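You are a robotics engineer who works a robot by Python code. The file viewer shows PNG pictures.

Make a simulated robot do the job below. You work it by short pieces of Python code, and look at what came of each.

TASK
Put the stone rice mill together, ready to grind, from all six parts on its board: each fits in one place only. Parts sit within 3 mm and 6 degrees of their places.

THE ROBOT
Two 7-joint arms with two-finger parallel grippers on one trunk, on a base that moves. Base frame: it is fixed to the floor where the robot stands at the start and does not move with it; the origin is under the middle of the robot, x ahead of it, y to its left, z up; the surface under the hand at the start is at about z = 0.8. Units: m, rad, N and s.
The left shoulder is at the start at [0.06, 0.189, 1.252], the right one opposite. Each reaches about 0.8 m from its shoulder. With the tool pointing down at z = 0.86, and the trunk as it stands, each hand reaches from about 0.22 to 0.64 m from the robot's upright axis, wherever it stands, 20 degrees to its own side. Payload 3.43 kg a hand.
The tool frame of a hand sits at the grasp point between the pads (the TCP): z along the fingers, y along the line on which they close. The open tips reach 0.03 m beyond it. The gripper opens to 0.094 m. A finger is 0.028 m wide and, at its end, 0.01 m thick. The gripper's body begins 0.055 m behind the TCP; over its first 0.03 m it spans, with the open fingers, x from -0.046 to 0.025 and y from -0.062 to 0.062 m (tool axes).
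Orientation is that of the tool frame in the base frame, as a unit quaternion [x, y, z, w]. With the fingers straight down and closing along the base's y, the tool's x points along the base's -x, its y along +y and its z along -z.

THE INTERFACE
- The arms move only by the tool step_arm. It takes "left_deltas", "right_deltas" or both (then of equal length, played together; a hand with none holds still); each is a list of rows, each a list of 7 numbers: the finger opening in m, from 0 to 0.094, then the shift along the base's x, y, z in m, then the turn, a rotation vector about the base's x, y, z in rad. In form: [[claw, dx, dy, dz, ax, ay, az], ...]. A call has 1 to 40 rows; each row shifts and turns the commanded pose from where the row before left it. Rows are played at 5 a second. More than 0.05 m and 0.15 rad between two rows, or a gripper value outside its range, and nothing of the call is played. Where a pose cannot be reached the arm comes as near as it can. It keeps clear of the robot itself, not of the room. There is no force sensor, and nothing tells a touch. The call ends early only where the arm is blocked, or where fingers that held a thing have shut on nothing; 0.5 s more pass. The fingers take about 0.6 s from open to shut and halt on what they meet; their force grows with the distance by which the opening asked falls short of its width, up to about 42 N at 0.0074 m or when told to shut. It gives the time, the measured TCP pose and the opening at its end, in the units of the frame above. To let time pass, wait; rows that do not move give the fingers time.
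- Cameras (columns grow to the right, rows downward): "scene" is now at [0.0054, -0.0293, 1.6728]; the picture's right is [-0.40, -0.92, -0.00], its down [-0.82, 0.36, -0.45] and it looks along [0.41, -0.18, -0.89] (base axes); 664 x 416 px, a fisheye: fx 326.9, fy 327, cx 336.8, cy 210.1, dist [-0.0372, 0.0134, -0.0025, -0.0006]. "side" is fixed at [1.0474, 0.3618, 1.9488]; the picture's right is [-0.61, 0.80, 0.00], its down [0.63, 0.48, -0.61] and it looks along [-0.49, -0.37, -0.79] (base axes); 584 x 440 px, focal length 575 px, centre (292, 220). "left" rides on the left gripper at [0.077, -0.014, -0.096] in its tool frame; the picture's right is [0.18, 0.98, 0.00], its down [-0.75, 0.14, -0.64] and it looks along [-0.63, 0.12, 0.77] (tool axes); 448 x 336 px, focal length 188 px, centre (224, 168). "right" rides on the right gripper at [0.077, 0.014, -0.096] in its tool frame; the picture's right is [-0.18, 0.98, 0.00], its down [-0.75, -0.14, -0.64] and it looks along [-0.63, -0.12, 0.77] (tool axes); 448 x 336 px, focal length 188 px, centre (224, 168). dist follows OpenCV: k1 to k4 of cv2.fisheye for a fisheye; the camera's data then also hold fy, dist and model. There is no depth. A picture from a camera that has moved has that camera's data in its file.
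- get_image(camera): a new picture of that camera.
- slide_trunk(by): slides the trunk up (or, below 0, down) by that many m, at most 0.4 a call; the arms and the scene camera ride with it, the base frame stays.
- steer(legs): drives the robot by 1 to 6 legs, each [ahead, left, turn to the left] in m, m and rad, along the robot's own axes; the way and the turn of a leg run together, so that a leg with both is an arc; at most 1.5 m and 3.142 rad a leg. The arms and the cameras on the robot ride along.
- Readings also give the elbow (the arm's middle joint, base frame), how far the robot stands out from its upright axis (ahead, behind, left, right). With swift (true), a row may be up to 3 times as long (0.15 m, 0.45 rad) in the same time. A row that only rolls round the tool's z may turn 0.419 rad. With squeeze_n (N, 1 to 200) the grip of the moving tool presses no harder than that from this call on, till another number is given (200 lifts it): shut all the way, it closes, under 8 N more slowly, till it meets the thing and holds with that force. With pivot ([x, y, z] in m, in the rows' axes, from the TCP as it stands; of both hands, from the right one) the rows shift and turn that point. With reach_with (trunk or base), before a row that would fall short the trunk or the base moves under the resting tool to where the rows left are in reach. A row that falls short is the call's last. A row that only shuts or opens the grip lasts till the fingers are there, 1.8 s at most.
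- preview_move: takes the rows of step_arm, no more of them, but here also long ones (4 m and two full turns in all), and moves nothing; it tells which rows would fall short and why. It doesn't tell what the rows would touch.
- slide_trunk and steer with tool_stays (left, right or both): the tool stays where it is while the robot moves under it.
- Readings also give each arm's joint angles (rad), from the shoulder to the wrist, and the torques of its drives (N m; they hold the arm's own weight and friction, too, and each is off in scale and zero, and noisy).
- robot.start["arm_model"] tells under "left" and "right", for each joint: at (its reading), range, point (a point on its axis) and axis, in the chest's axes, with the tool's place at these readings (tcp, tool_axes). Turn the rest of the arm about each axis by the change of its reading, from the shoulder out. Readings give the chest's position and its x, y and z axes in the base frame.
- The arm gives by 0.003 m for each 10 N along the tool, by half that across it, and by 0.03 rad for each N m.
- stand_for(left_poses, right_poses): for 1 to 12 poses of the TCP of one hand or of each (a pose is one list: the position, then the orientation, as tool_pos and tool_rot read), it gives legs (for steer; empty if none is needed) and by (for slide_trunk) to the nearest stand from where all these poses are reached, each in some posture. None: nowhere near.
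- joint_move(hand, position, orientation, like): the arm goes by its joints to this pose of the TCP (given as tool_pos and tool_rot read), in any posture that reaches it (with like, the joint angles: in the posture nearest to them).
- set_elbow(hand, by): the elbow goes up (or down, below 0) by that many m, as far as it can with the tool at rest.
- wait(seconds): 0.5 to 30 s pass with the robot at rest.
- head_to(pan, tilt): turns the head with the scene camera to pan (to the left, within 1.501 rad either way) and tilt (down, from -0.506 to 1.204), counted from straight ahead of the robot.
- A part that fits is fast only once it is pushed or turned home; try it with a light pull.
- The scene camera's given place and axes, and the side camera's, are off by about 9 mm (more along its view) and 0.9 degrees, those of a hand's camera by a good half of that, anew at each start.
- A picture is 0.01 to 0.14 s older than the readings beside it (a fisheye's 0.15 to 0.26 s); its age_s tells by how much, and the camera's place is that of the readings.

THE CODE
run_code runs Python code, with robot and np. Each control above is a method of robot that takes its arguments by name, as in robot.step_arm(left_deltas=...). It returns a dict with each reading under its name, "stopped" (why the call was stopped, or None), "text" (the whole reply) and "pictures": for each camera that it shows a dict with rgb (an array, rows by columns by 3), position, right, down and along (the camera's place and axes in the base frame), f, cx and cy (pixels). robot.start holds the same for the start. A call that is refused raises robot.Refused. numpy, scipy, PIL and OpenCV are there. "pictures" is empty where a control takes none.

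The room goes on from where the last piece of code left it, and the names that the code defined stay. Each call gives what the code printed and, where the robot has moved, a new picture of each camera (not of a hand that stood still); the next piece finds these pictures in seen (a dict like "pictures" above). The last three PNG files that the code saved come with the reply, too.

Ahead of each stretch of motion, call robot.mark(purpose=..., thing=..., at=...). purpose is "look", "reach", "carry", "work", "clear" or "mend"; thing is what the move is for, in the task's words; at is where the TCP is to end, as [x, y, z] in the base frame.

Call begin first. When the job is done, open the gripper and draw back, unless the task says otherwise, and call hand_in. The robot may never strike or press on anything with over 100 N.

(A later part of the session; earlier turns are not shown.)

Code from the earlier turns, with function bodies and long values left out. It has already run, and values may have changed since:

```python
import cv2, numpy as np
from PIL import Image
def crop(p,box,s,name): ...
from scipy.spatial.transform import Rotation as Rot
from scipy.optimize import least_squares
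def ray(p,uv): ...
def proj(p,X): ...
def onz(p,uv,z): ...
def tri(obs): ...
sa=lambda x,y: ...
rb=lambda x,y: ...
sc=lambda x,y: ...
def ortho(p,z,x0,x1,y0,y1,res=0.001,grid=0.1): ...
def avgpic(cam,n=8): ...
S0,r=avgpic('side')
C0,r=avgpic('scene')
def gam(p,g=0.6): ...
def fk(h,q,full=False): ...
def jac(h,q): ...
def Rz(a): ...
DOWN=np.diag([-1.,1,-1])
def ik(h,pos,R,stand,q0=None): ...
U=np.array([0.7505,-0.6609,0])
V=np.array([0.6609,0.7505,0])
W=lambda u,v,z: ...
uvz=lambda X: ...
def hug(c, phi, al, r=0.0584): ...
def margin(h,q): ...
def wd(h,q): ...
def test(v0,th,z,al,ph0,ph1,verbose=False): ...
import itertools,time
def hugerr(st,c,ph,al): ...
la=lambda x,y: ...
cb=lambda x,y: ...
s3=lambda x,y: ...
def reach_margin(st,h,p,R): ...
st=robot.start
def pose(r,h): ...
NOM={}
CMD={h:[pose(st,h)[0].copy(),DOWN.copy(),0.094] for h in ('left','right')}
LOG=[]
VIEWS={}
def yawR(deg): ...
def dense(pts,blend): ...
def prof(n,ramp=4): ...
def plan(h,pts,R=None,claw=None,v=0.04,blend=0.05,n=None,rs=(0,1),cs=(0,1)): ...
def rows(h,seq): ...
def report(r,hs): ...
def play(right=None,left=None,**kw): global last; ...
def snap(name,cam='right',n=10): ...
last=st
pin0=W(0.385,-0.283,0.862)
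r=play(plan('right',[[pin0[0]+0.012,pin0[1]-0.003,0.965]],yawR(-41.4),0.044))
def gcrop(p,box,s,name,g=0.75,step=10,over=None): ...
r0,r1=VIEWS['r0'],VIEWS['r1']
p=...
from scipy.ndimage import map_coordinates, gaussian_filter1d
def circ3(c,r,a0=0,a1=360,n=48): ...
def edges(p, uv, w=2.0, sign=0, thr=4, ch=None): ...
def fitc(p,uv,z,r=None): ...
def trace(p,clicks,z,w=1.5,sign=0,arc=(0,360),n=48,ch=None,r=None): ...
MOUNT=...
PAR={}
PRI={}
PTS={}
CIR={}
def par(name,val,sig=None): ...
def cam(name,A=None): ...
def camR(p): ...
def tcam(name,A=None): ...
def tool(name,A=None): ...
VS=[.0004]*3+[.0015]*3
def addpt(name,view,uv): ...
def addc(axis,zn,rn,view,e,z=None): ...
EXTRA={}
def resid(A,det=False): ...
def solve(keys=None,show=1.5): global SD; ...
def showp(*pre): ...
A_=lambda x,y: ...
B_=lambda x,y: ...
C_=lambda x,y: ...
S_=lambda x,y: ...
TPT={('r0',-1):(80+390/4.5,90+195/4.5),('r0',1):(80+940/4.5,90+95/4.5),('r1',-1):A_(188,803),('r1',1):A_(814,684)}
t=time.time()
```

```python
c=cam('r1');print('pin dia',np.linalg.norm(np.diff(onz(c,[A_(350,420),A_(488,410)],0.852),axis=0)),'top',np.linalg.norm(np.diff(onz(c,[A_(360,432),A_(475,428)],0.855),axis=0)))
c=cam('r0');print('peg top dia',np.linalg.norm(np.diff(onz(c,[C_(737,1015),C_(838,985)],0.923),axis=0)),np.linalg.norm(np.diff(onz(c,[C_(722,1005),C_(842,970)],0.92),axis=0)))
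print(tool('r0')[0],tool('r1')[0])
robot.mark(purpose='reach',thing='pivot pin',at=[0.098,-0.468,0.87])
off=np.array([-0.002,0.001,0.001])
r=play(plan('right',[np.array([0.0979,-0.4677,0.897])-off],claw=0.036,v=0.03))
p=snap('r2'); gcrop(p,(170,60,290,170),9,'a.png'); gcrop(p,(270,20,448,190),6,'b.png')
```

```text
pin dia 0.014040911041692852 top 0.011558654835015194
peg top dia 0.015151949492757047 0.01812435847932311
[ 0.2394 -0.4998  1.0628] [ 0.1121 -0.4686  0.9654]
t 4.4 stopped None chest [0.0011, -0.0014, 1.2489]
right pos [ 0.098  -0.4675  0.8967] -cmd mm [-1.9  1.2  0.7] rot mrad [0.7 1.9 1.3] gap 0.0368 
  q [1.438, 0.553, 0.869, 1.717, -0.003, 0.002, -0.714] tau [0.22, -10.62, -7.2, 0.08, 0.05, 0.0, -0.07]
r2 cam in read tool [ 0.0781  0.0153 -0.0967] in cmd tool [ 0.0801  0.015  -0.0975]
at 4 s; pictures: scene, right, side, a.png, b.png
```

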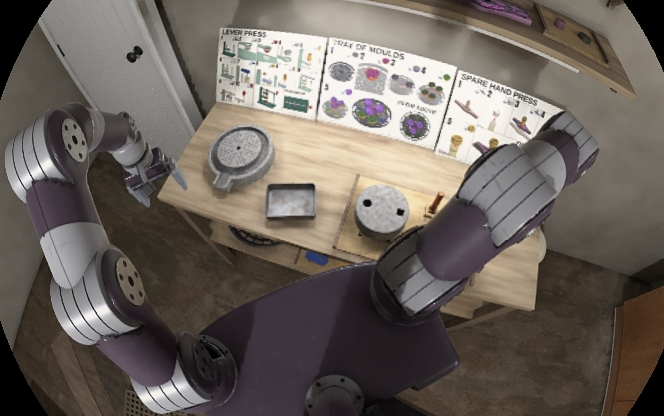

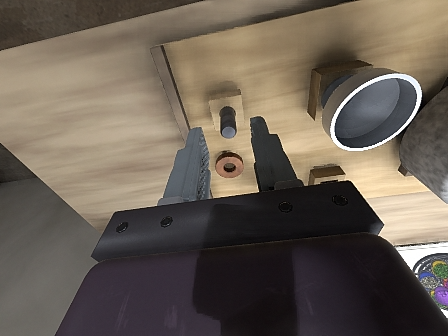

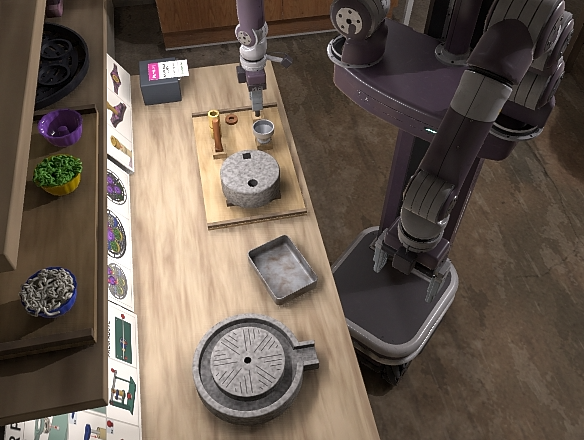

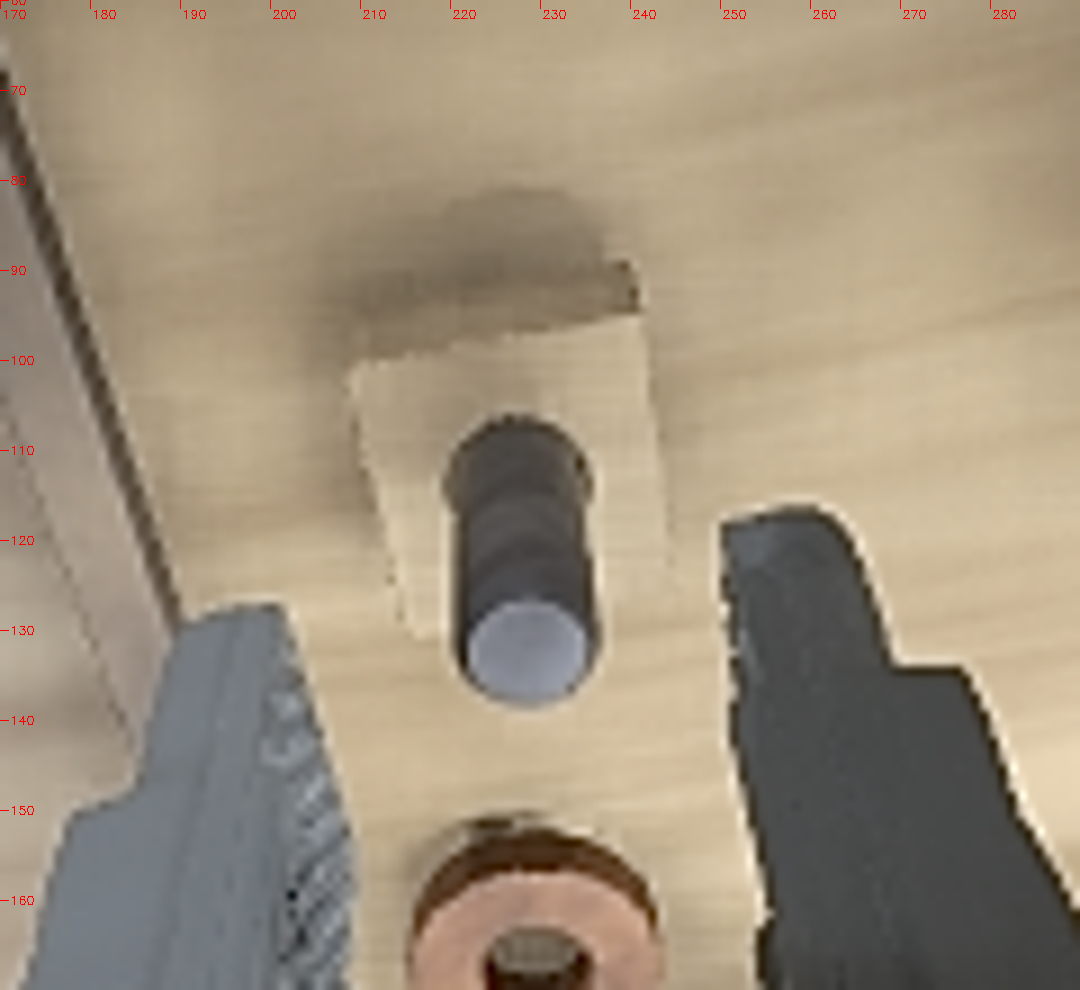

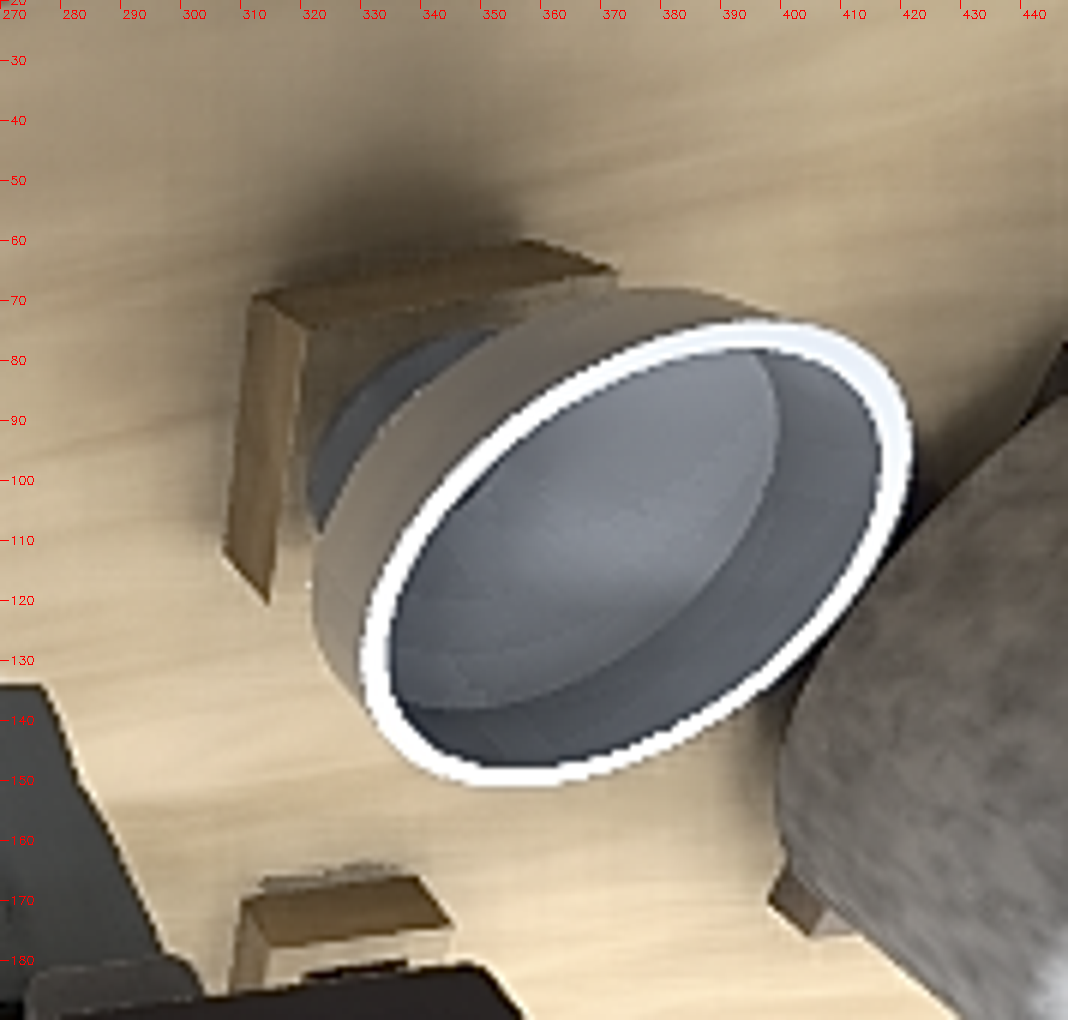

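```python
def auto(axis,zn,rn,view,w=2.0,sign=0,ch=None,arc=(0,360),n=48,thr=4):
    c=cam(view); z=PAR['z_'+zn][0]; r=PAR['r_'+rn][0]; cc=np.r_[PAR['a_'+axis],z]
    for ww in (w,1.0):
        e=edges(c,proj(c,circ3(cc,r,*arc,n)),ww,sign,thr=thr,ch=ch); cc,_,sd=fitc(c,e,z,r)
    addc(axis,zn,rn,view,e); print(axis,rn,view,len(e),'shift',((cc[:2]-PAR['a_'+axis])*1000).round(1),'sd',round(sd,2)); return e
def over(view): return [e for k,e in CIR.items() if k[3]==view]
VS=[.0006]*3+[.0015]*3
for k in ('v_r0','v_r1'): PRI[k]=(np.zeros(6),np.array(VS))
D_=lambda x,y:(170+x/9,60+y/9);E_=lambda x,y:(270+x/6,20+y/6)
auto('hop','hop','hi','r2',sign=1,w=3);auto('washer','washer','wi','r2',ch=(1,0,0));auto('washer','washer','wo','r2',ch=(-1,1.3,0),arc=(-130,40))
addpt('pintop','r2',D_(528,653));addpt('ph1','r2',E_(268,950));addpt('ph2','r2',E_(455,926))
addpt('hh1','r2',E_(268,608));addpt('hh1','r1',B_(126,484));addpt('hh1','r0',C_(935,82))
addpt('hh2','r2',E_(251,296));addpt('hh2','r1',B_(106,191))
addpt('nh1','r2',D_(642,315));addpt('nh1','r1',A_(540,133))
addpt('rib','r2',(161,45.5));addpt('rib','r1',(166,27.3)); PTS.pop('rib');PAR.pop('p_rib')
addc('pin','pin','pint','r1',trace(cam('r1'),[A_(360,432),A_(475,428),A_(418,490),A_(418,372)],0.855,ch=(0,0,-1),arc=(50,230),r=0.0058),0.855)
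addc('pin','pin','pint','r2',trace(cam('r2'),[D_(468,650),D_(590,650),D_(528,600),D_(528,706)],0.855,ch=(0,0,-1),arc=(50,230),r=0.0058))
addc('pinh','hold','pinh','r1',trace(cam('r1'),[A_(350,320),A_(495,315),A_(418,241)],0.817,sign=1,arc=(50,230),r=0.0087),0.817)
addc('pinh','hold','pinh','r2',trace(cam('r2'),[D_(445,485),D_(594,478),D_(518,415)],0.817,sign=1,arc=(50,230),r=0.0087))
EXTRA['holdz']=lambda A:np.array([A['p_'+k][2]-A['z_hold'][0] for k in ('ph1','ph2','hh1','nh1')])/0.0005
EXTRA['pint']=lambda A:(A['p_pintop']-np.r_[A['a_pin'],A['z_pin']])/0.0002
TPT[('r2',-1)]=D_(281,604);TPT[('r2',1)]=D_(720,522)
def remount(h='r'):
    ks=[k for k in VIEWS if k[0]==h]
    T=np.array([VIEWS[k]['tcp'][1].T@(VIEWS[k]['position']-VIEWS[k]['tcp'][0]) for k in ks]+[[0.077,0.014*(1 if h=='r' else -1),-0.096]]*3)
    MOUNT[h]=(T.mean(0),Rot.from_matrix([VIEWS[k]['tcp'][1].T@camR(VIEWS[k]) for k in ks]).mean().as_matrix())
remount();solve();showp('')
for k in ('r0','r1','r2'): print(k,tool(k)[0],VIEWS[k]['tcp'][0],VIEWS[k]['cmd'][0])
t,R=tool('r2');print('pin top in tool',R.T@(PAR['p_pintop']-t))
gcrop(VIEWS['r2'],(170,60,290,190),8,'a.png',over=over('r2'))
```

```text
hop hi r2 36 shift [1.6 2.6] sd 0.18
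washer wi r2 48 shift [1.3 1.5] sd 0.2
washer wo r2 48 shift [1.1 1.5] sd 0.21
cost 59.7 980 {('hh1', 'r2'): 1.8}
m_r [-4.1  3.9 -4.8  4.4  1.6  7.9] +- [0.6 1.3 1.4 3.2 3.7 2.8]
m_l [0. 0. 0. 0. 0. 0.] +- [3. 3. 3. 5. 5. 5.]
m_s [0.9 3.2 6.8 1.3 6.8 7.7] +- [6.1 6.1 6.4 3.9 4.4 5.8]
m_c [ 2.5  4.  -1.6 -7.1  5.2  6. ] +- [6.6 6.8 6.7 7.6 7.3 8.7]
v_r0 [-0.1  0.1 -0.7  0.5  0.4 -0.4] +- [0.6 0.5 0.6 1.4 1.4 1.4]
v_r1 [ 0.8 -0.4 -0.4  0.8  1.1  0.5] +- [0.5 0.5 0.5 1.3 1.3 1.2]
p_sq1 [ 269.1 -349.7  877.4] +- [1.3 0.9 1.8]
p_sq2 [ 282.9 -334.4  877.5] +- [1.3 1.  1.8]
p_sq3 [ 298.2 -348.2  877.5] +- [1.4 1.  1.8]
p_sq4 [ 284.1 -363.4  877.6] +- [1.4 0.9 1.8]
p_ph1 [ 241.5 -465.6  821.1] +- [1.4 1.  2. ]
p_ph2 [ 266.2 -436.8  821.3] +- [1.4 0.9 2. ]
z_washer [812.1] +- [1.9]
a_washer [ 147.5 -524. ] +- [1.2 1. ]
r_wo [18.6] +- [0.1]
r_wi [8.1] +- [0.1]
z_hop [871.5] +- [1.7]
a_hop [ 168.5 -387.2] +- [1.1 0.8]
r_hi [26.4] +- [0.1]
r_his [25.4] +- [0.3]
z_slv [887.8] +- [1.9]
a_slv [ 222.1 -516.2] +- [1.3 0.8]
r_si [10.] +- [0.1]
r_sis [9.1] +- [0.3]
z_run0 [877.5] +- [1.8]
a_feed0 [ 346.3 -278.7] +- [1.4 1.2]
r_feed [12.5] +- [0.2]
r_feeds [12.3] +- [0.2]
r_feedc [11.7] +- [0.3]
p_sqc [ 283.2 -349.1  877.9] +- [1.3 1.  1.8]
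p_pegtop [ 268.7 -463.3  925.5] +- [1.4 0.8 1.9]
p_pintop [  98.2 -466.3  857.8] +- [1.1 0.9 1.9]
p_wc [ 146.9 -523.7  812.3] +- [1.2 1.1 2.2]
tip [14.1 30.2  0.4] +- [1.3 0.7 0.3]
v_r2 [-0.4  0.2  1.2 -0.8 -0.7  0.1] +- [0.5 0.5 0.6 1.4 1.3 1.3]
p_hh1 [ 171.6 -417.5  821.7] +- [1.2 0.9 2. ]
p_hh2 [ 139.1 -388.3  801.4] +- [1.7 0.9 3.8]
p_nh1 [  96.3 -443.6  821.3] +- [1.1 0.9 2. ]
z_pin [857.8] +- [1.9]
a_pin [  98.2 -466.3] +- [1.1 0.9]
r_pint [5.5] +- [0.1]
z_hold [821.3] +- [1.9]
a_pinh [  97.8 -466.2] +- [1.1 1. ]
r_pinh [8.1] +- [0.2]
r0 [ 0.2395 -0.4997  1.0627] [ 0.2396 -0.4997  1.0633] [ 0.2396 -0.4997  1.0633]
r1 [ 0.1126 -0.4681  0.9653] [ 0.1112 -0.4686  0.9664] [ 0.1139 -0.4698  0.965 ]
r2 [ 0.0981 -0.4669  0.8969] [ 0.098  -0.4675  0.8967] [ 0.0999 -0.4687  0.896 ]
pin top in tool [0.0003 0.0005 0.0391]
at 4 s; pictures: a.png
```

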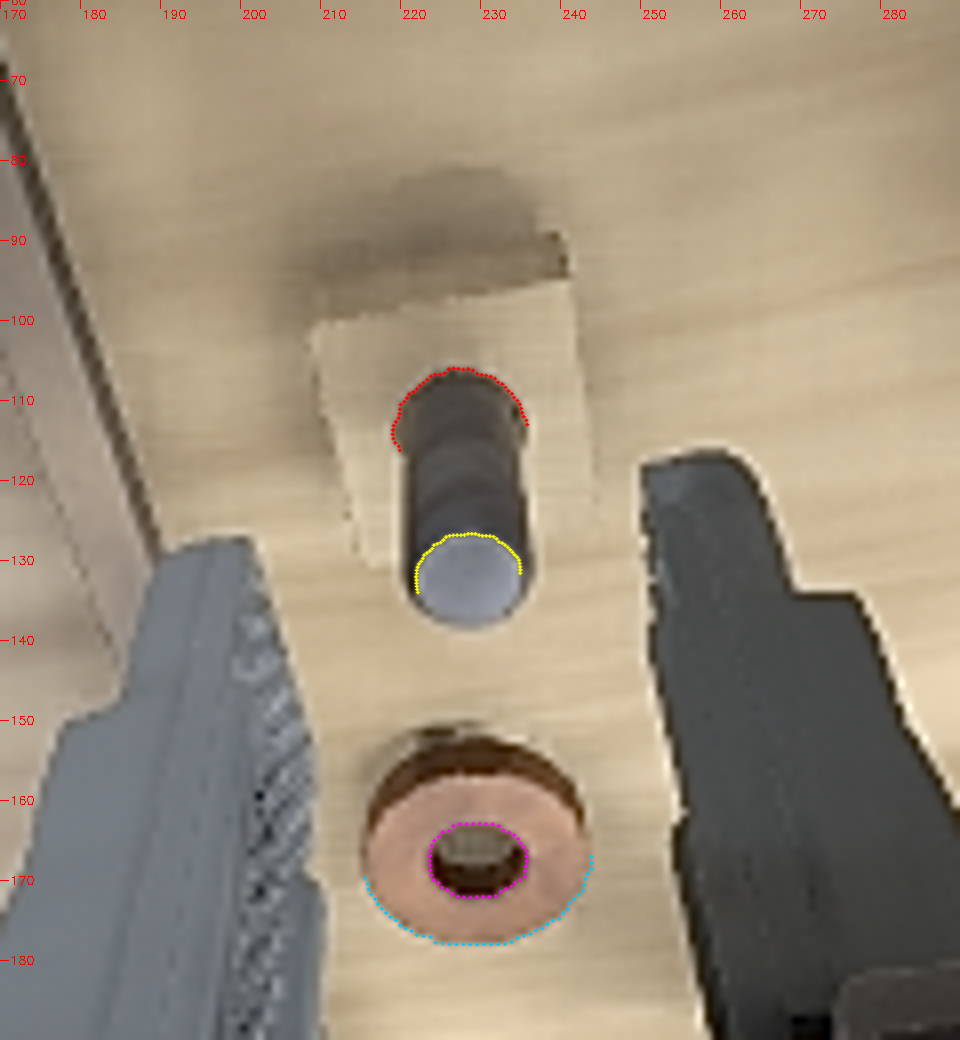

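```python
def hold(h,claw=None,n=1): 
    p,R,c=CMD[h]; return [(p.copy(),R.copy(),c if claw is None else claw)]*n
def then(seq,claw=None,n=1): return seq+[(seq[-1][0],seq[-1][1],seq[-1][2] if claw is None else claw)]*n
d=PAR['p_pintop']+[0,0,0.013]-tool('r2')[0]; print(d)
r=play(then(plan('right',[CMD['right'][0]+d],claw=0.028,v=0.015),0.0))
p=snap('r3'); gcrop(p,(170,90,290,200),9,'a.png')
```

```text
[ 0.0001  0.0006 -0.0261]
t 5.6 stopped None chest [0.0012, -0.0017, 1.2493]
right pos [ 0.0982 -0.4663  0.8705] -cmd mm [-1.8  1.8  0.6] rot mrad [4.4 0.5 3.2] gap 0.0124 
  q [1.438, 0.702, 0.791, 1.714, 0.014, -0.061, -0.731] tau [0.39, -11.94, -7.27, 0.48, -0.07, 0.01, -0.01]
r3 cam in read tool [ 0.0767  0.0149 -0.0965] in cmd tool [ 0.0789  0.0145 -0.0974]
at 6 s; pictures: scene, right, side, a.png
```

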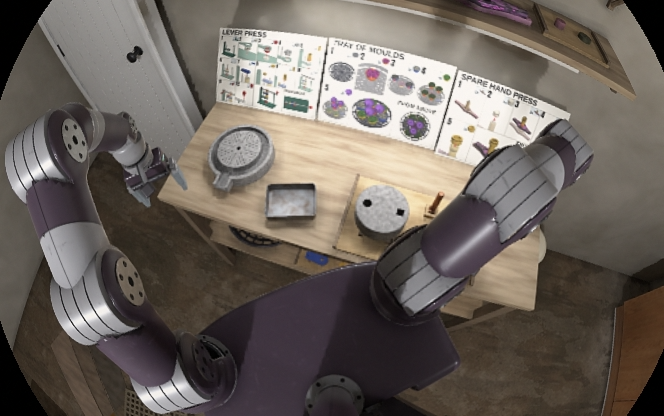

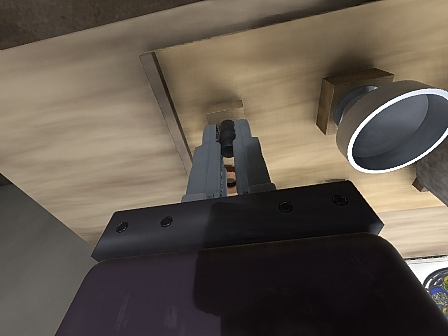

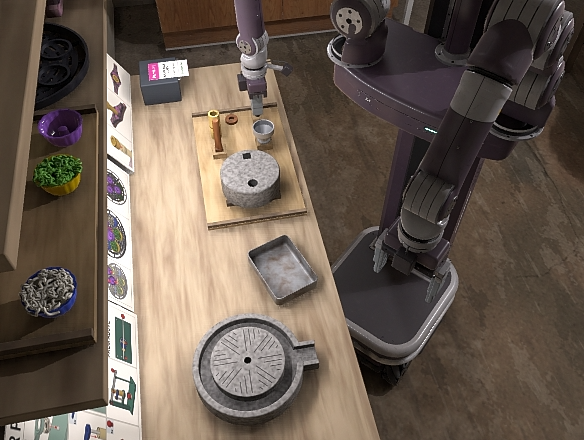

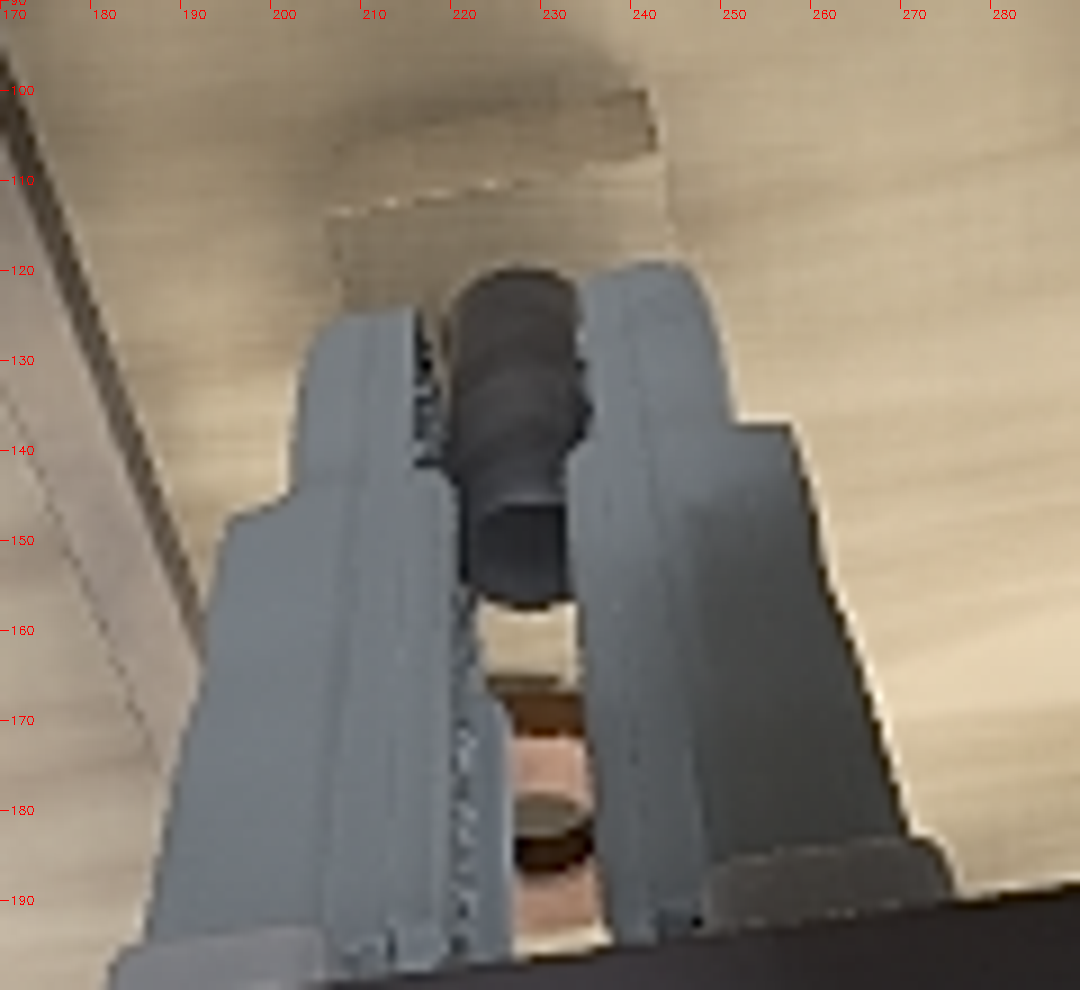

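```python
auto('hop','hop','hi','r3',sign=1,w=3)
addpt('nh1','r3',(170+660/9,90+152/9))
addc('bed','bed','bedhs','s0',trace(cam('s0'),[sc(383,421),sc(427,421),sc(405,401),sc(405,441)],0.86,sign=1),0.86)
addpt('bedc','s0',CIR[('bed','bed','bedhs','s0')].mean(0));addpt('bedc','c0',(190+246/5,110+192/5))
EXTRA['bedc']=lambda A:(A['p_bedc']-np.r_[A['a_bed'],A['z_bed']])/0.0003
remount();solve();showp('m_r','a_bed','z_bed','r_bed','z_pin','a_pin')
t,R=tool('r3');print('pin top in tool',R.T@(PAR['p_pintop']-t))
print('door foot',uvz(onz(cam('c0'),(195,135),0)))
bed=PAR['p_bedc'].copy(); step=np.array([0.155,0.176,0])
robot.mark(purpose='carry',thing='pivot pin',at=[float(bed[0]),float(bed[1]),0.90])
p0=CMD['right'][0]; tgt=np.r_[bed[:2],0.975]-step-0.02*U-0.03*V
seq=plan('right',[[p0[0],p0[1],0.995],tgt],v=0.045,blend=0.07)
print(len(seq),robot.preview_move(right_deltas=rows('right',seq))['text'])
r=play(seq); p=snap('r4'); gcrop(p,(170,90,290,200),9,'a.png')
```

```text
hop hi r3 38 shift [ 1.7 -0.3] sd 0.17
cost 63.9 1082 {('hh1', 'r2'): 1.8}
m_r [-4.2  3.6 -4.9  3.   2.5  8.2] +- [0.6 1.2 1.3 2.7 3.4 2.7]
z_pin [858.5] +- [1.8]
a_pin [  98.3 -466.2] +- [1.1 0.9]
a_pinh [  98.  -466.1] +- [1.1 0.9]
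z_bed [855.8] +- [4.3]
a_bed [706.2  -1.1] +- [3.  2.8]
r_bedhs [7.] +- [0.2]
pin top in tool [-0.0003  0.0001  0.0121]
door foot [1.0947 1.3739 0.    ]
17 every row is in reach
t 9.9 stopped None chest [0.0033, 0.0009, 1.2496]
right pos [ 0.5145 -0.1854  0.9753] -cmd mm [-1.8  1.   0.3] rot mrad [-1.9  0.7  1.3] gap 0.0124 
  q [-0.009, 0.808, 0.363, 1.389, -0.002, 0.581, 0.731] tau [0.27, -15.38, -9.8, -2.69, 0.02, -0.02, -0.06]
r4 cam in read tool [ 0.0751  0.0156 -0.0963] in cmd tool [ 0.0772  0.0152 -0.0965]
at 10 s; pictures: scene, right, side, a.png
```

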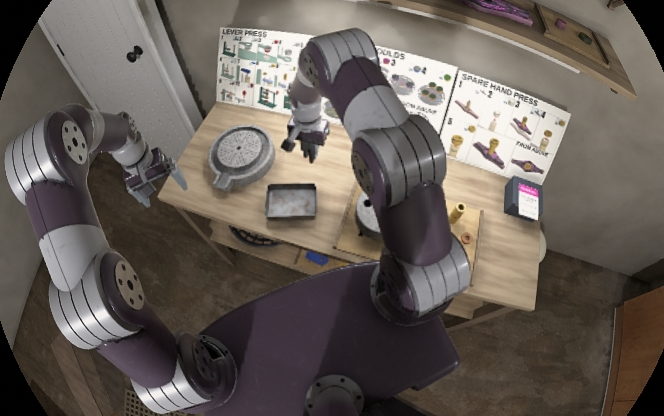

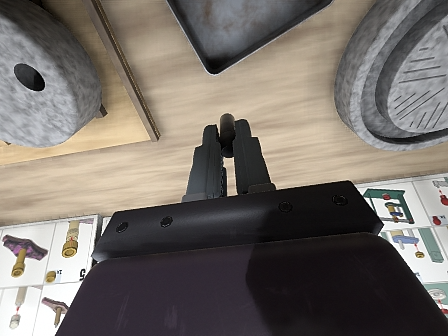

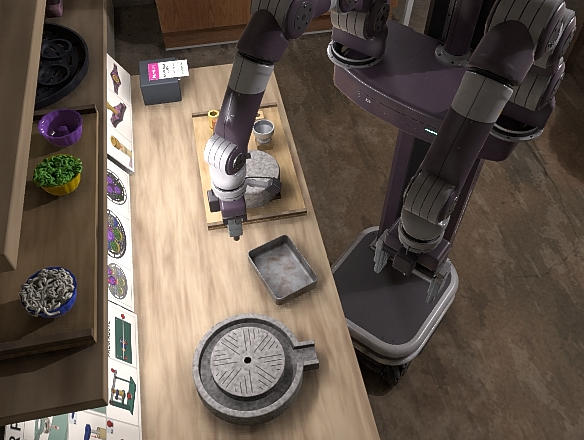

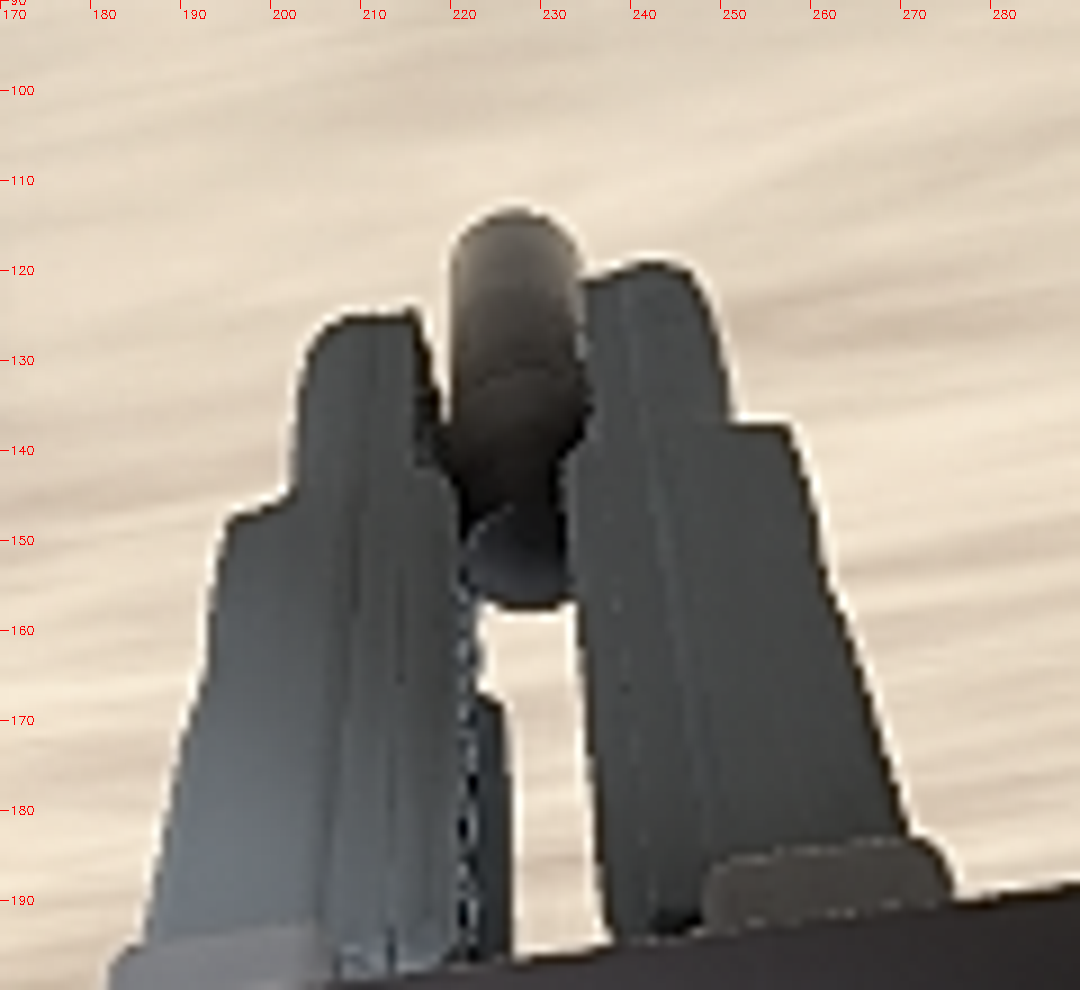

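```python
snap('s4','side',4);snap('c4','scene',4)
OFF={'right':np.array([-0.0017,0.0014,0.0006]),'left':np.zeros(3)}
def heading(r): a=np.array(r['chest axes'][0]); return np.arctan2(a[1],a[0])
def after_base(r):
    global last
    dth=heading(r)-heading(last); last=r
    for h in CMD:
        p,R=pose(r,h); CMD[h][0]=p.copy(); CMD[h][1]=Rz(dth)@CMD[h][1]
    LOG.append(({k:v for k,v in r.items() if k!='pictures'},{h:list(CMD[h]) for h in CMD}))
    print(r['text'])
r=robot.steer(legs=[[0.155,0.176,0.0]]); after_base(r)
p=snap('r5');snap('s5','side',4);snap('c5','scene',4); gcrop(p,(120,20,400,220),5,'a.png',step=20); gcrop(VIEWS['r4'],(0,0,448,170),3.4,'b.png',step=20); gcrop(VIEWS['s4'],(205,185,275,250),12,'c.png')
```

```text
time_s: 12.1
left_tool_pos: [0.6399, 0.373, 1.0915]
left_tool_rot: [0.0, 1.0, 0.0, -0.002]
left_finger_gap: 0.094
left_joint angles: [0.017, 0.515, 0.257, 1.639, -0.002, 0.731, -0.017]
left_joint torques: [1.21, -12.54, -9.82, -3.63, 0.01, 0.1, -0.09]
left_elbow: [0.4294, 0.3707, 1.4761]
right_tool_pos: [0.6702, -0.0081, 0.974]
right_tool_rot: [0.353, 0.936, -0.001, -0.001]
right_finger_gap: 0.0124
right_joint angles: [-0.009, 0.81, 0.363, 1.388, -0.002, 0.581, 0.731]
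right_joint torques: [0.84, -15.37, -10.12, -2.26, -0.01, -0.01, 0.03]
right_elbow: [0.4912, -0.0109, 1.3876]
trunk travel left (down, up): [-0.821, 0.169]
robot x, y, heading: [0.1556, 0.1746, -0.0]
stands out: [0.566, 0.251, 0.259, 0.254]
chest position: [0.1586, 0.1763, 1.2497]
chest axes: [[1.0, -0.0001, -0.0033], [0.0001, 1.0, -0.0007], [0.0033, 0.0007, 1.0]]
head pan, tilt: [-0.414, 1.1]
r5 cam in read tool [ 0.0758  0.0134 -0.0957] in cmd tool [ 0.0757  0.0135 -0.0958]
at 12 s; pictures: scene, right, left, side, a.png, b.png, c.png
```

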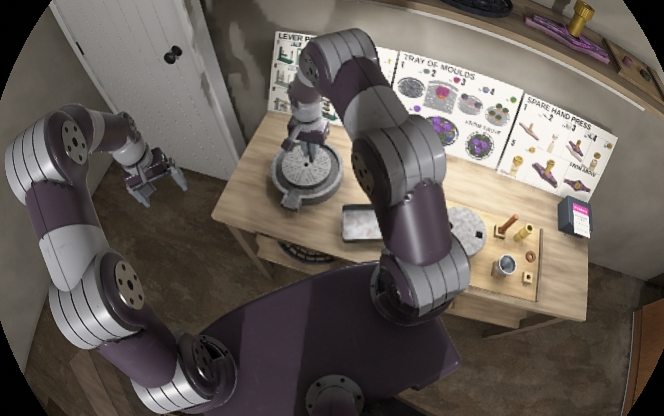

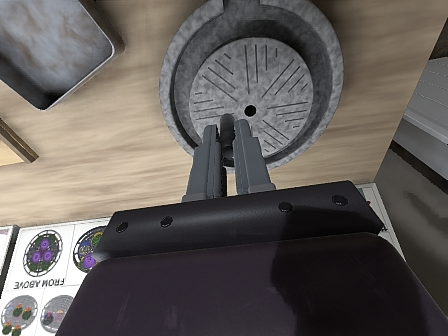

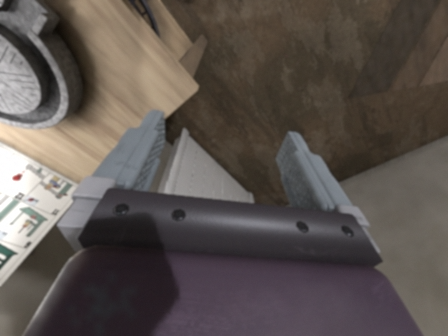

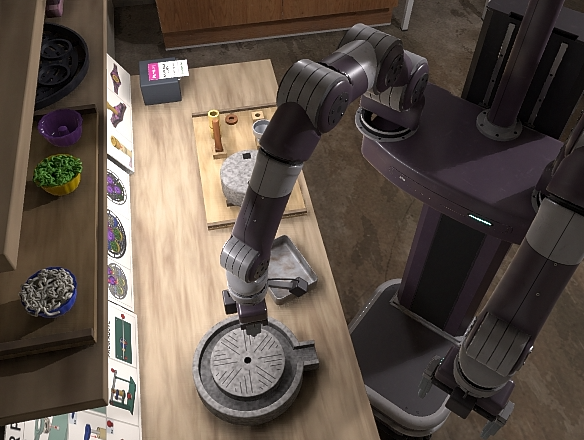

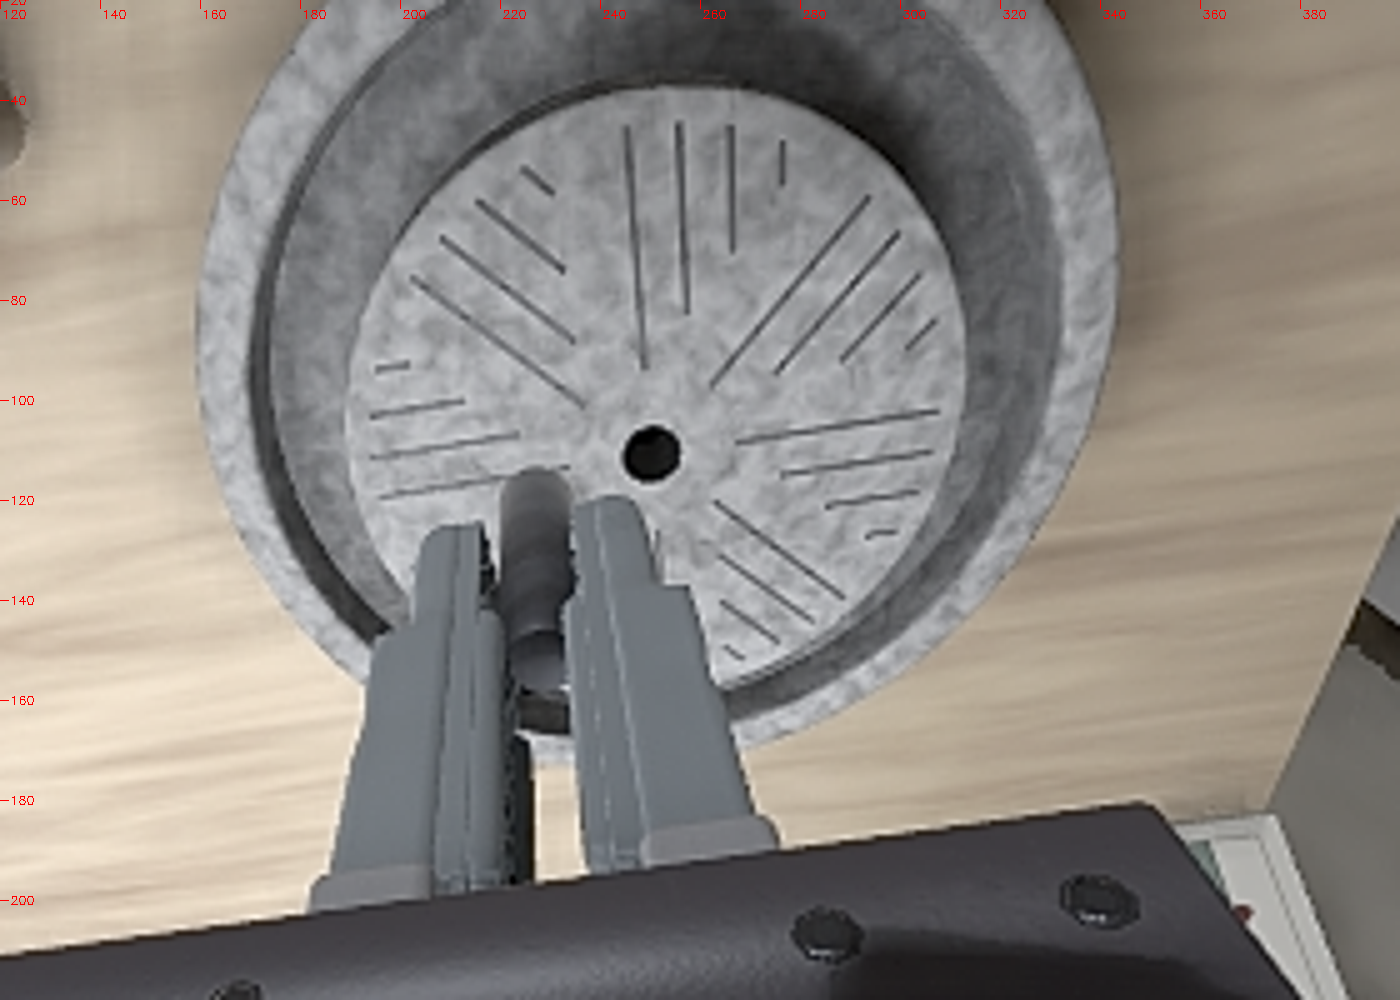

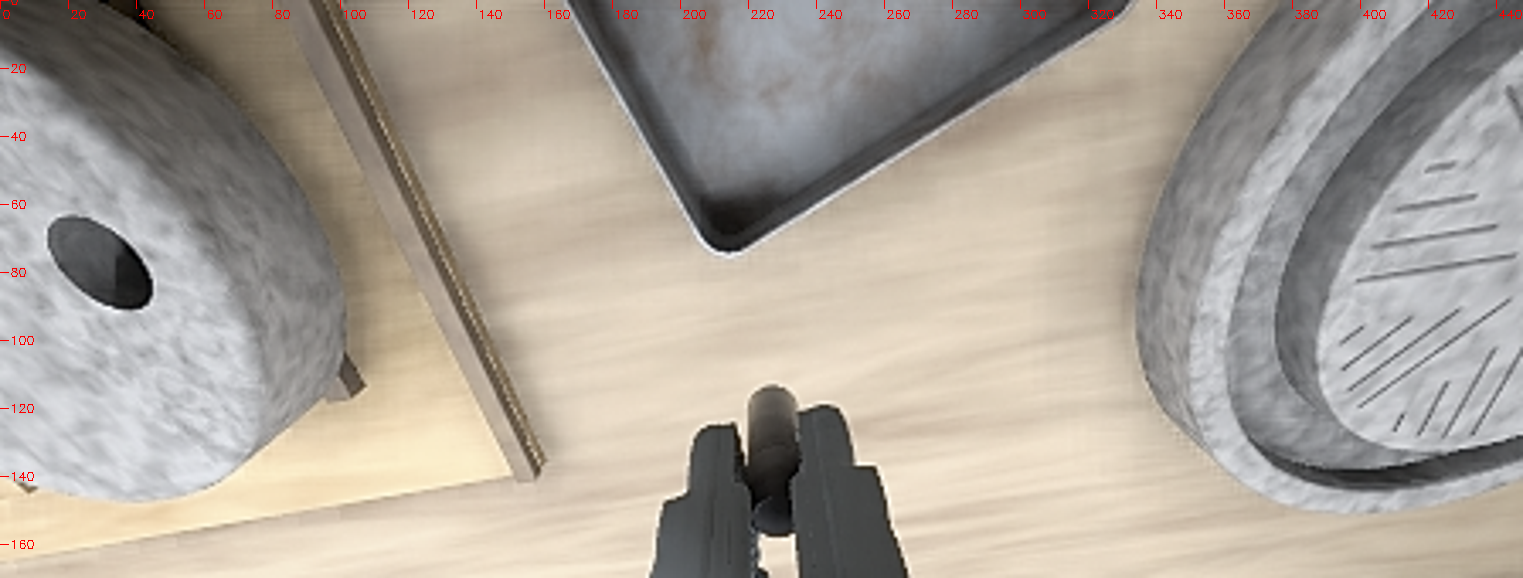

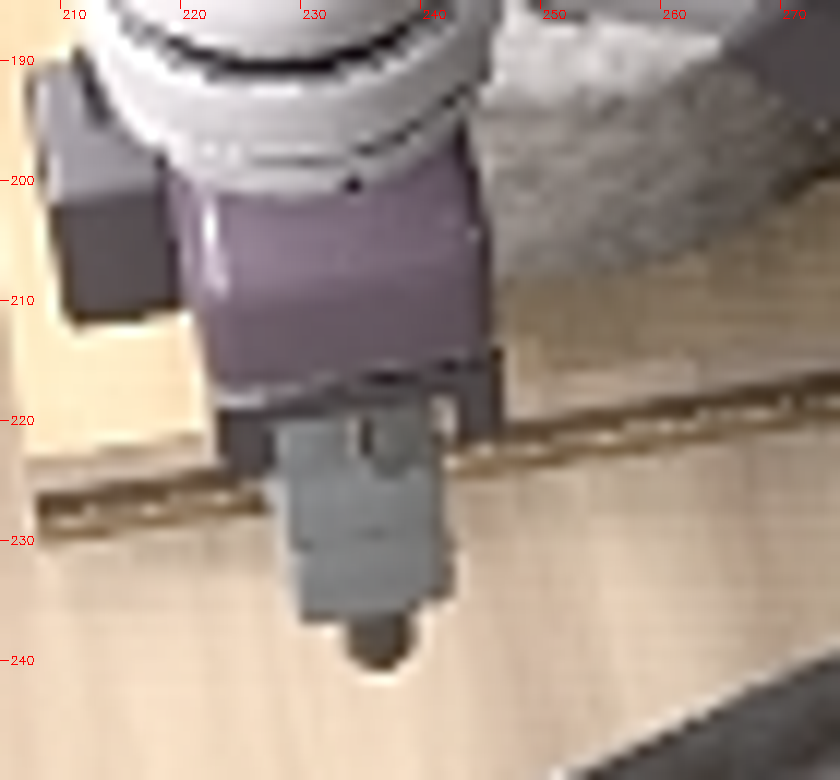

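```python
from scipy.ndimage import gaussian_filter
def patch(c,X,half=0.012,res=0.0004,ang=0):
    g=np.arange(-half,half+1e-9,res);a,b=np.meshgrid(g,g)
    Wp=np.array(X)+np.c_[a.ravel(),b.ravel(),0*a.ravel()]@Rz(ang).T; uv=proj(c,Wp)
    H,Wd=c['rgb'].shape[:2]
    if uv.min()<1 or uv[:,0].max()>Wd-1 or uv[:,1].max()>H-1: return None
    if c.get('mask') is not None and c['mask'][uv[:,1].astype(int),uv[:,0].astype(int)].any(): return None
    I=map_coordinates(c['rgbf'].mean(2),[uv[:,1]-.5,uv[:,0]-.5],order=1).reshape(a.shape)
    I=np.log(I+5); return (gaussian_filter(I,0.0008/res)-gaussian_filter(I,0.004/res)).astype(np.float32)
def match(ref,view,X,half=0.011,srch=0.004,res=0.0004,ang=0,X2=None):
    X2=X if X2 is None else X2
    a=patch(cam(ref),X,half,res);b=patch(cam(view),X2,half+srch,res,ang)
    if a is None or b is None: return None
    m=cv2.matchTemplate(b,a,cv2.TM_CCOEFF_NORMED);i,j=np.unravel_index(m.argmax(),m.shape)
    if not(0<i<m.shape[0]-1 and 0<j<m.shape[1]-1): return None
    g=np.array([m[i,j+1]-m[i,j-1],m[i+1,j]-m[i-1,j]])/2;hxy=(m[i+1,j+1]+m[i-1,j-1]-m[i+1,j-1]-m[i-1,j+1])/4
    Hs=np.array([[m[i,j+1]+m[i,j-1]-2*m[i,j],hxy],[hxy,m[i+1,j]+m[i-1,j]-2*m[i,j]]]);d=-np.linalg.solve(Hs,g)
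    if np.abs(d).max()>1.5: return None
    dxy=(np.array([j,i])+d)*res-srch
    return proj(cam(view),np.array(X2)+Rz(ang)@np.r_[dxy,0])[0],m[i,j],dxy
def setmask(view,poly):
    m=np.zeros(VIEWS[view]['rgb'].shape[:2],np.uint8)
    for q in poly+[[(50,336),(88,255),(108,207),(352,177),(388,222),(448,290),(448,336)]]: cv2.fillPoly(m,[np.array(q,np.int32)],1)
    VIEWS[view]['mask']=m>0
PLANE={}
def planepts(tag,ref,zn,Xs):
    for i,X in enumerate(Xs):
        if patch(cam(ref),X,0.011) is not None: PLANE[(tag,i)]=dict(ref=ref,zn=zn,uv=proj(cam(ref),X)[0],obs={})
    if 'v_'+ref not in PAR and ref[0] in 'rl': par('v_'+ref,np.zeros(6),VS)
def planematch(tag,view,thr=0.6,**kw):
    ds=[]
    for k,o in PLANE.items():
        if k[0]!=tag: continue
        m=match(o['ref'],view,onz(cam(o['ref']),o['uv'],PAR['z_'+o['zn']][0]),**kw); o['obs'].pop(view,None)
        if m is not None and m[1]>thr: o['obs'][view]=m[0]; ds.append(np.r_[m[2]*1000,m[1]])
    if 'v_'+view not in PAR and view[0] in 'rl': par('v_'+view,np.zeros(6),VS)
    print(tag,view,len(ds),np.mean(ds,0).round(2) if ds else '',np.std(ds,0).round(2) if ds else '')
def planeres(A):
    G={};out=[np.zeros(1)]
    for k,o in PLANE.items():
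        for v,u in o['obs'].items(): G.setdefault((o['ref'],o['zn'],v),[]).append(np.r_[o['uv'],u])
    for (ref,zn,v),l in G.items():
        l=np.array(l); out.append(((proj(cam(v,A),onz(cam(ref,A),l[:,:2],A['z_'+zn][0]))-l[:,2:])/(0.2*max(1,np.sqrt(len(l)/10)))).ravel())
    return np.concatenate(out)
EXTRA['plane']=planeres
F_=lambda x,y:(120+x/5,20+y/5);G_=lambda x,y:(x/3.4,y/3.4)
addc('bed','bed','bedh','r5',trace(cam('r5'),[F_(623,453),F_(681,453),F_(652,424),F_(652,483)],0.856,sign=1))
auto('feed0','run0','feed','r4',w=4,sign=1)
for n,a,b in [('g1',(1395,210),(371,417)),('g2',(1497,227),(519,435)),('g3',(1357,281),(379,498))]: addpt(n,'r4',G_(*a));addpt(n,'r5',F_(*b))
EXTRA['gz']=lambda A:np.array([A['p_g%d'%i][2]-A['z_bed'][0] for i in (1,2,3)])/0.0003
addpt('rib2','r4',G_(546,463));addpt('rib2','r5',(39.5,157.3));PTS.pop('rib2');PAR.pop('p_rib2')
remount();solve()
FM=[[(183,200),(192,143),(202,122),(216,120),(218,110),(236,110),(238,116),(250,116),(262,136),(280,190)]]
setmask('r5',FM);setmask('r4',FM)
bc=np.r_[PAR['a_bed'],PAR['z_bed']]
planepts('bed','r5','bed',np.r_[circ3(bc,0.055,n=16),circ3(bc,0.03,n=8)])
planematch('bed','r4');planematch('bed','s0')
solve();showp('m_','v_','a_','z_','r_','tip')
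t,R=tool('r3');print('pin top in tool',R.T@(PAR['p_pintop']-t),'holder',R.T@(np.r_[PAR['a_pinh'],PAR['z_hold']]-t))
# length of the pin from its outline
tc=tcam('r4');top=R.T@(PAR['p_pintop']-t)
for Lp in (0.045,0.05,0.055): print(Lp,proj(tc,circ3(top+[0,0,Lp],0.0058))[:,1].min(),proj(tc,circ3(top+[0,0,Lp-.0015],0.007))[:,1].min(),90+210/9)
```

```text
feed0 feed r4 48 shift [-0.3 -2.5] sd 0.14
cost 69.9 1206 {('hh1', 'r2'): 1.8}
bed r4 0  
bed s0 14 [-0.22  0.22  0.92] [0.23 0.13 0.02]
cost 71.3 1234 {('hh1', 'r2'): 1.8}
m_r [-4.2  3.5 -5.2  2.9  2.2  9.2] +- [0.5 1.1 1.3 2.6 2.1 1.5]
m_l [0. 0. 0. 0. 0. 0.] +- [3. 3. 3. 5. 5. 5.]
m_s [ 0.5  3.3 18.7  3.6  6.8  7.1] +- [5.4 4.6 4.2 3.3 4.  3.2]
m_c [ 2.   3.2  1.3 -7.8  7.6  5.9] +- [6.1 6.5 4.  7.1 6.4 3.4]
v_r0 [-0.  -0.2 -0.8  0.9  0.4 -0.5] +- [0.6 0.5 0.6 1.4 1.3 1.3]
v_r1 [ 0.8 -0.1 -0.3  0.6  1.   0.9] +- [0.5 0.4 0.4 1.3 1.3 1.2]
z_washer [813.9] +- [1.5]
a_washer [ 147.2 -523.4] +- [1.  0.8]
r_wo [18.5] +- [0.1]
r_wi [8.1] +- [0.1]
z_hop [873.] +- [1.4]
a_hop [ 168.  -387.4] +- [1.  0.7]
r_hi [26.2] +- [0.1]
r_his [25.3] +- [0.2]
z_slv [889.] +- [1.6]
a_slv [ 221.3 -515.8] +- [1.  0.7]
r_si [10.] +- [0.1]
r_sis [9.] +- [0.3]
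z_run0 [879.2] +- [1.4]
a_feed0 [ 345.1 -279.4] +- [0.9 0.9]
r_feed [12.5] +- [0.1]
r_feeds [12.2] +- [0.2]
r_feedc [11.6] +- [0.3]
tip [14.  30.2  0.5] +- [1.1 0.7 0.3]
v_r2 [-0.2  0.9  1.1 -0.9 -0.8  0.5] +- [0.4 0.4 0.4 1.4 1.3 1.3]
z_pin [859.3] +- [1.6]
a_pin [  98. -466.] +- [1.  0.8]
r_pint [5.5] +- [0.1]
z_hold [823.1] +- [1.6]
a_pinh [  97.7 -465.9] +- [1.  0.8]
r_pinh [8.] +- [0.1]
v_r3 [-0.1 -0.2  0.2 -0.4  0.3 -0.3] +- [0.4 0.4 0.5 1.4 1.4 1.4]
z_bed [856.5] +- [1.6]
a_bed [702.7  -3.3] +- [1.1 1. ]
r_bedhs [6.9] +- [0.2]
v_r5 [ 0.5  0.6 -0.1 -0.8  0.8  0.2] +- [0.6 0.6 0.5 1.5 1.5 1.4]
r_bedh [7.2] +- [0.1]
v_r4 [-0.4 -1.  -0.1  1.  -0.8 -0.2] +- [0.6 0.5 0.5 1.5 1.4 1.3]
pin top in tool [-0.0001  0.0001  0.0115] holder [ 0.     -0.0001  0.0477]
0.045 117.65711041334103 117.118777939756 113.33333333333333
0.05 115.30594120071616 114.75327831347121 113.33333333333333
0.055 113.0574175914283 112.49218729627387 113.33333333333333
at 12 s; pictures: none, as the robot has not moved
```

```python
bc=np.r_[PAR['a_bed'],PAR['z_bed']]
robot.mark(purpose='carry',thing='pivot pin',at=[float(bc[0]),float(bc[1]),0.895])
d=bc+[0,0,0.071]-tool('r5')[0];print(d)
p0=CMD['right'][0]
r=play(plan('right',[p0+d*[1,1,0.6],p0+d],v=0.02,blend=0.03))
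p=snap('r6');setmask('r6',FM);planematch('bed','r6');remount();solve();showp('m_r','v_r6','a_bed','z_bed')
def intool(view,X): t,R=tool(view);return R.T@(np.array(X)-t)
def C3(a,z): return np.r_[PAR['a_'+a],PAR['z_'+z]]
print('hole in tool',intool('r6',C3('bed','bed'))*1000,'pin',intool('r3',C3('pin','pin'))*1000)
gcrop(p,(190,85,270,165),12,'a.png',over=[proj(cam('r6'),circ3(C3('bed','bed'),0.0073,n=16))])
```

```text
[ 0.0318  0.0064 -0.0471]
t 13.5 stopped None chest [0.1579, 0.1764, 1.249]
right pos [ 0.7006 -0.003   0.9278] -cmd mm [-1.4 -1.3  0.9] rot mrad [-1.9  0.7  1.4] gap 0.0124 
  q [-0.021, 1.028, 0.311, 1.182, -0.002, 0.621, 0.744] tau [0.6, -17.01, -10.42, -2.82, 0.03, 0.0, -0.08]
r6 cam in read tool [ 0.0766  0.0157 -0.0969] in cmd tool [ 0.0769  0.0139 -0.0977]
bed r6 11 [-1.    1.81  0.97] [0.08 0.11 0.01]
cost 75.6 1262 {('hh1', 'r2'): 1.8}
m_r [-4.5  3.6 -5.   3.7  3.2  8.5] +- [0.4 1.1 1.3 2.5 2.1 1.5]
z_bed [856.3] +- [1.5]
a_bed [702.3  -2.5] +- [1.  0.9]
v_r6 [-0.1  0.5  0.9 -0.8 -0.3  0.3] +- [0.5 0.5 0.5 1.5 1.4 1.3]
hole in tool [ 0.0257  0.8581 72.1252] pin [-0.2927  0.064  11.6409]
at 14 s; pictures: scene, right, side, a.png
```

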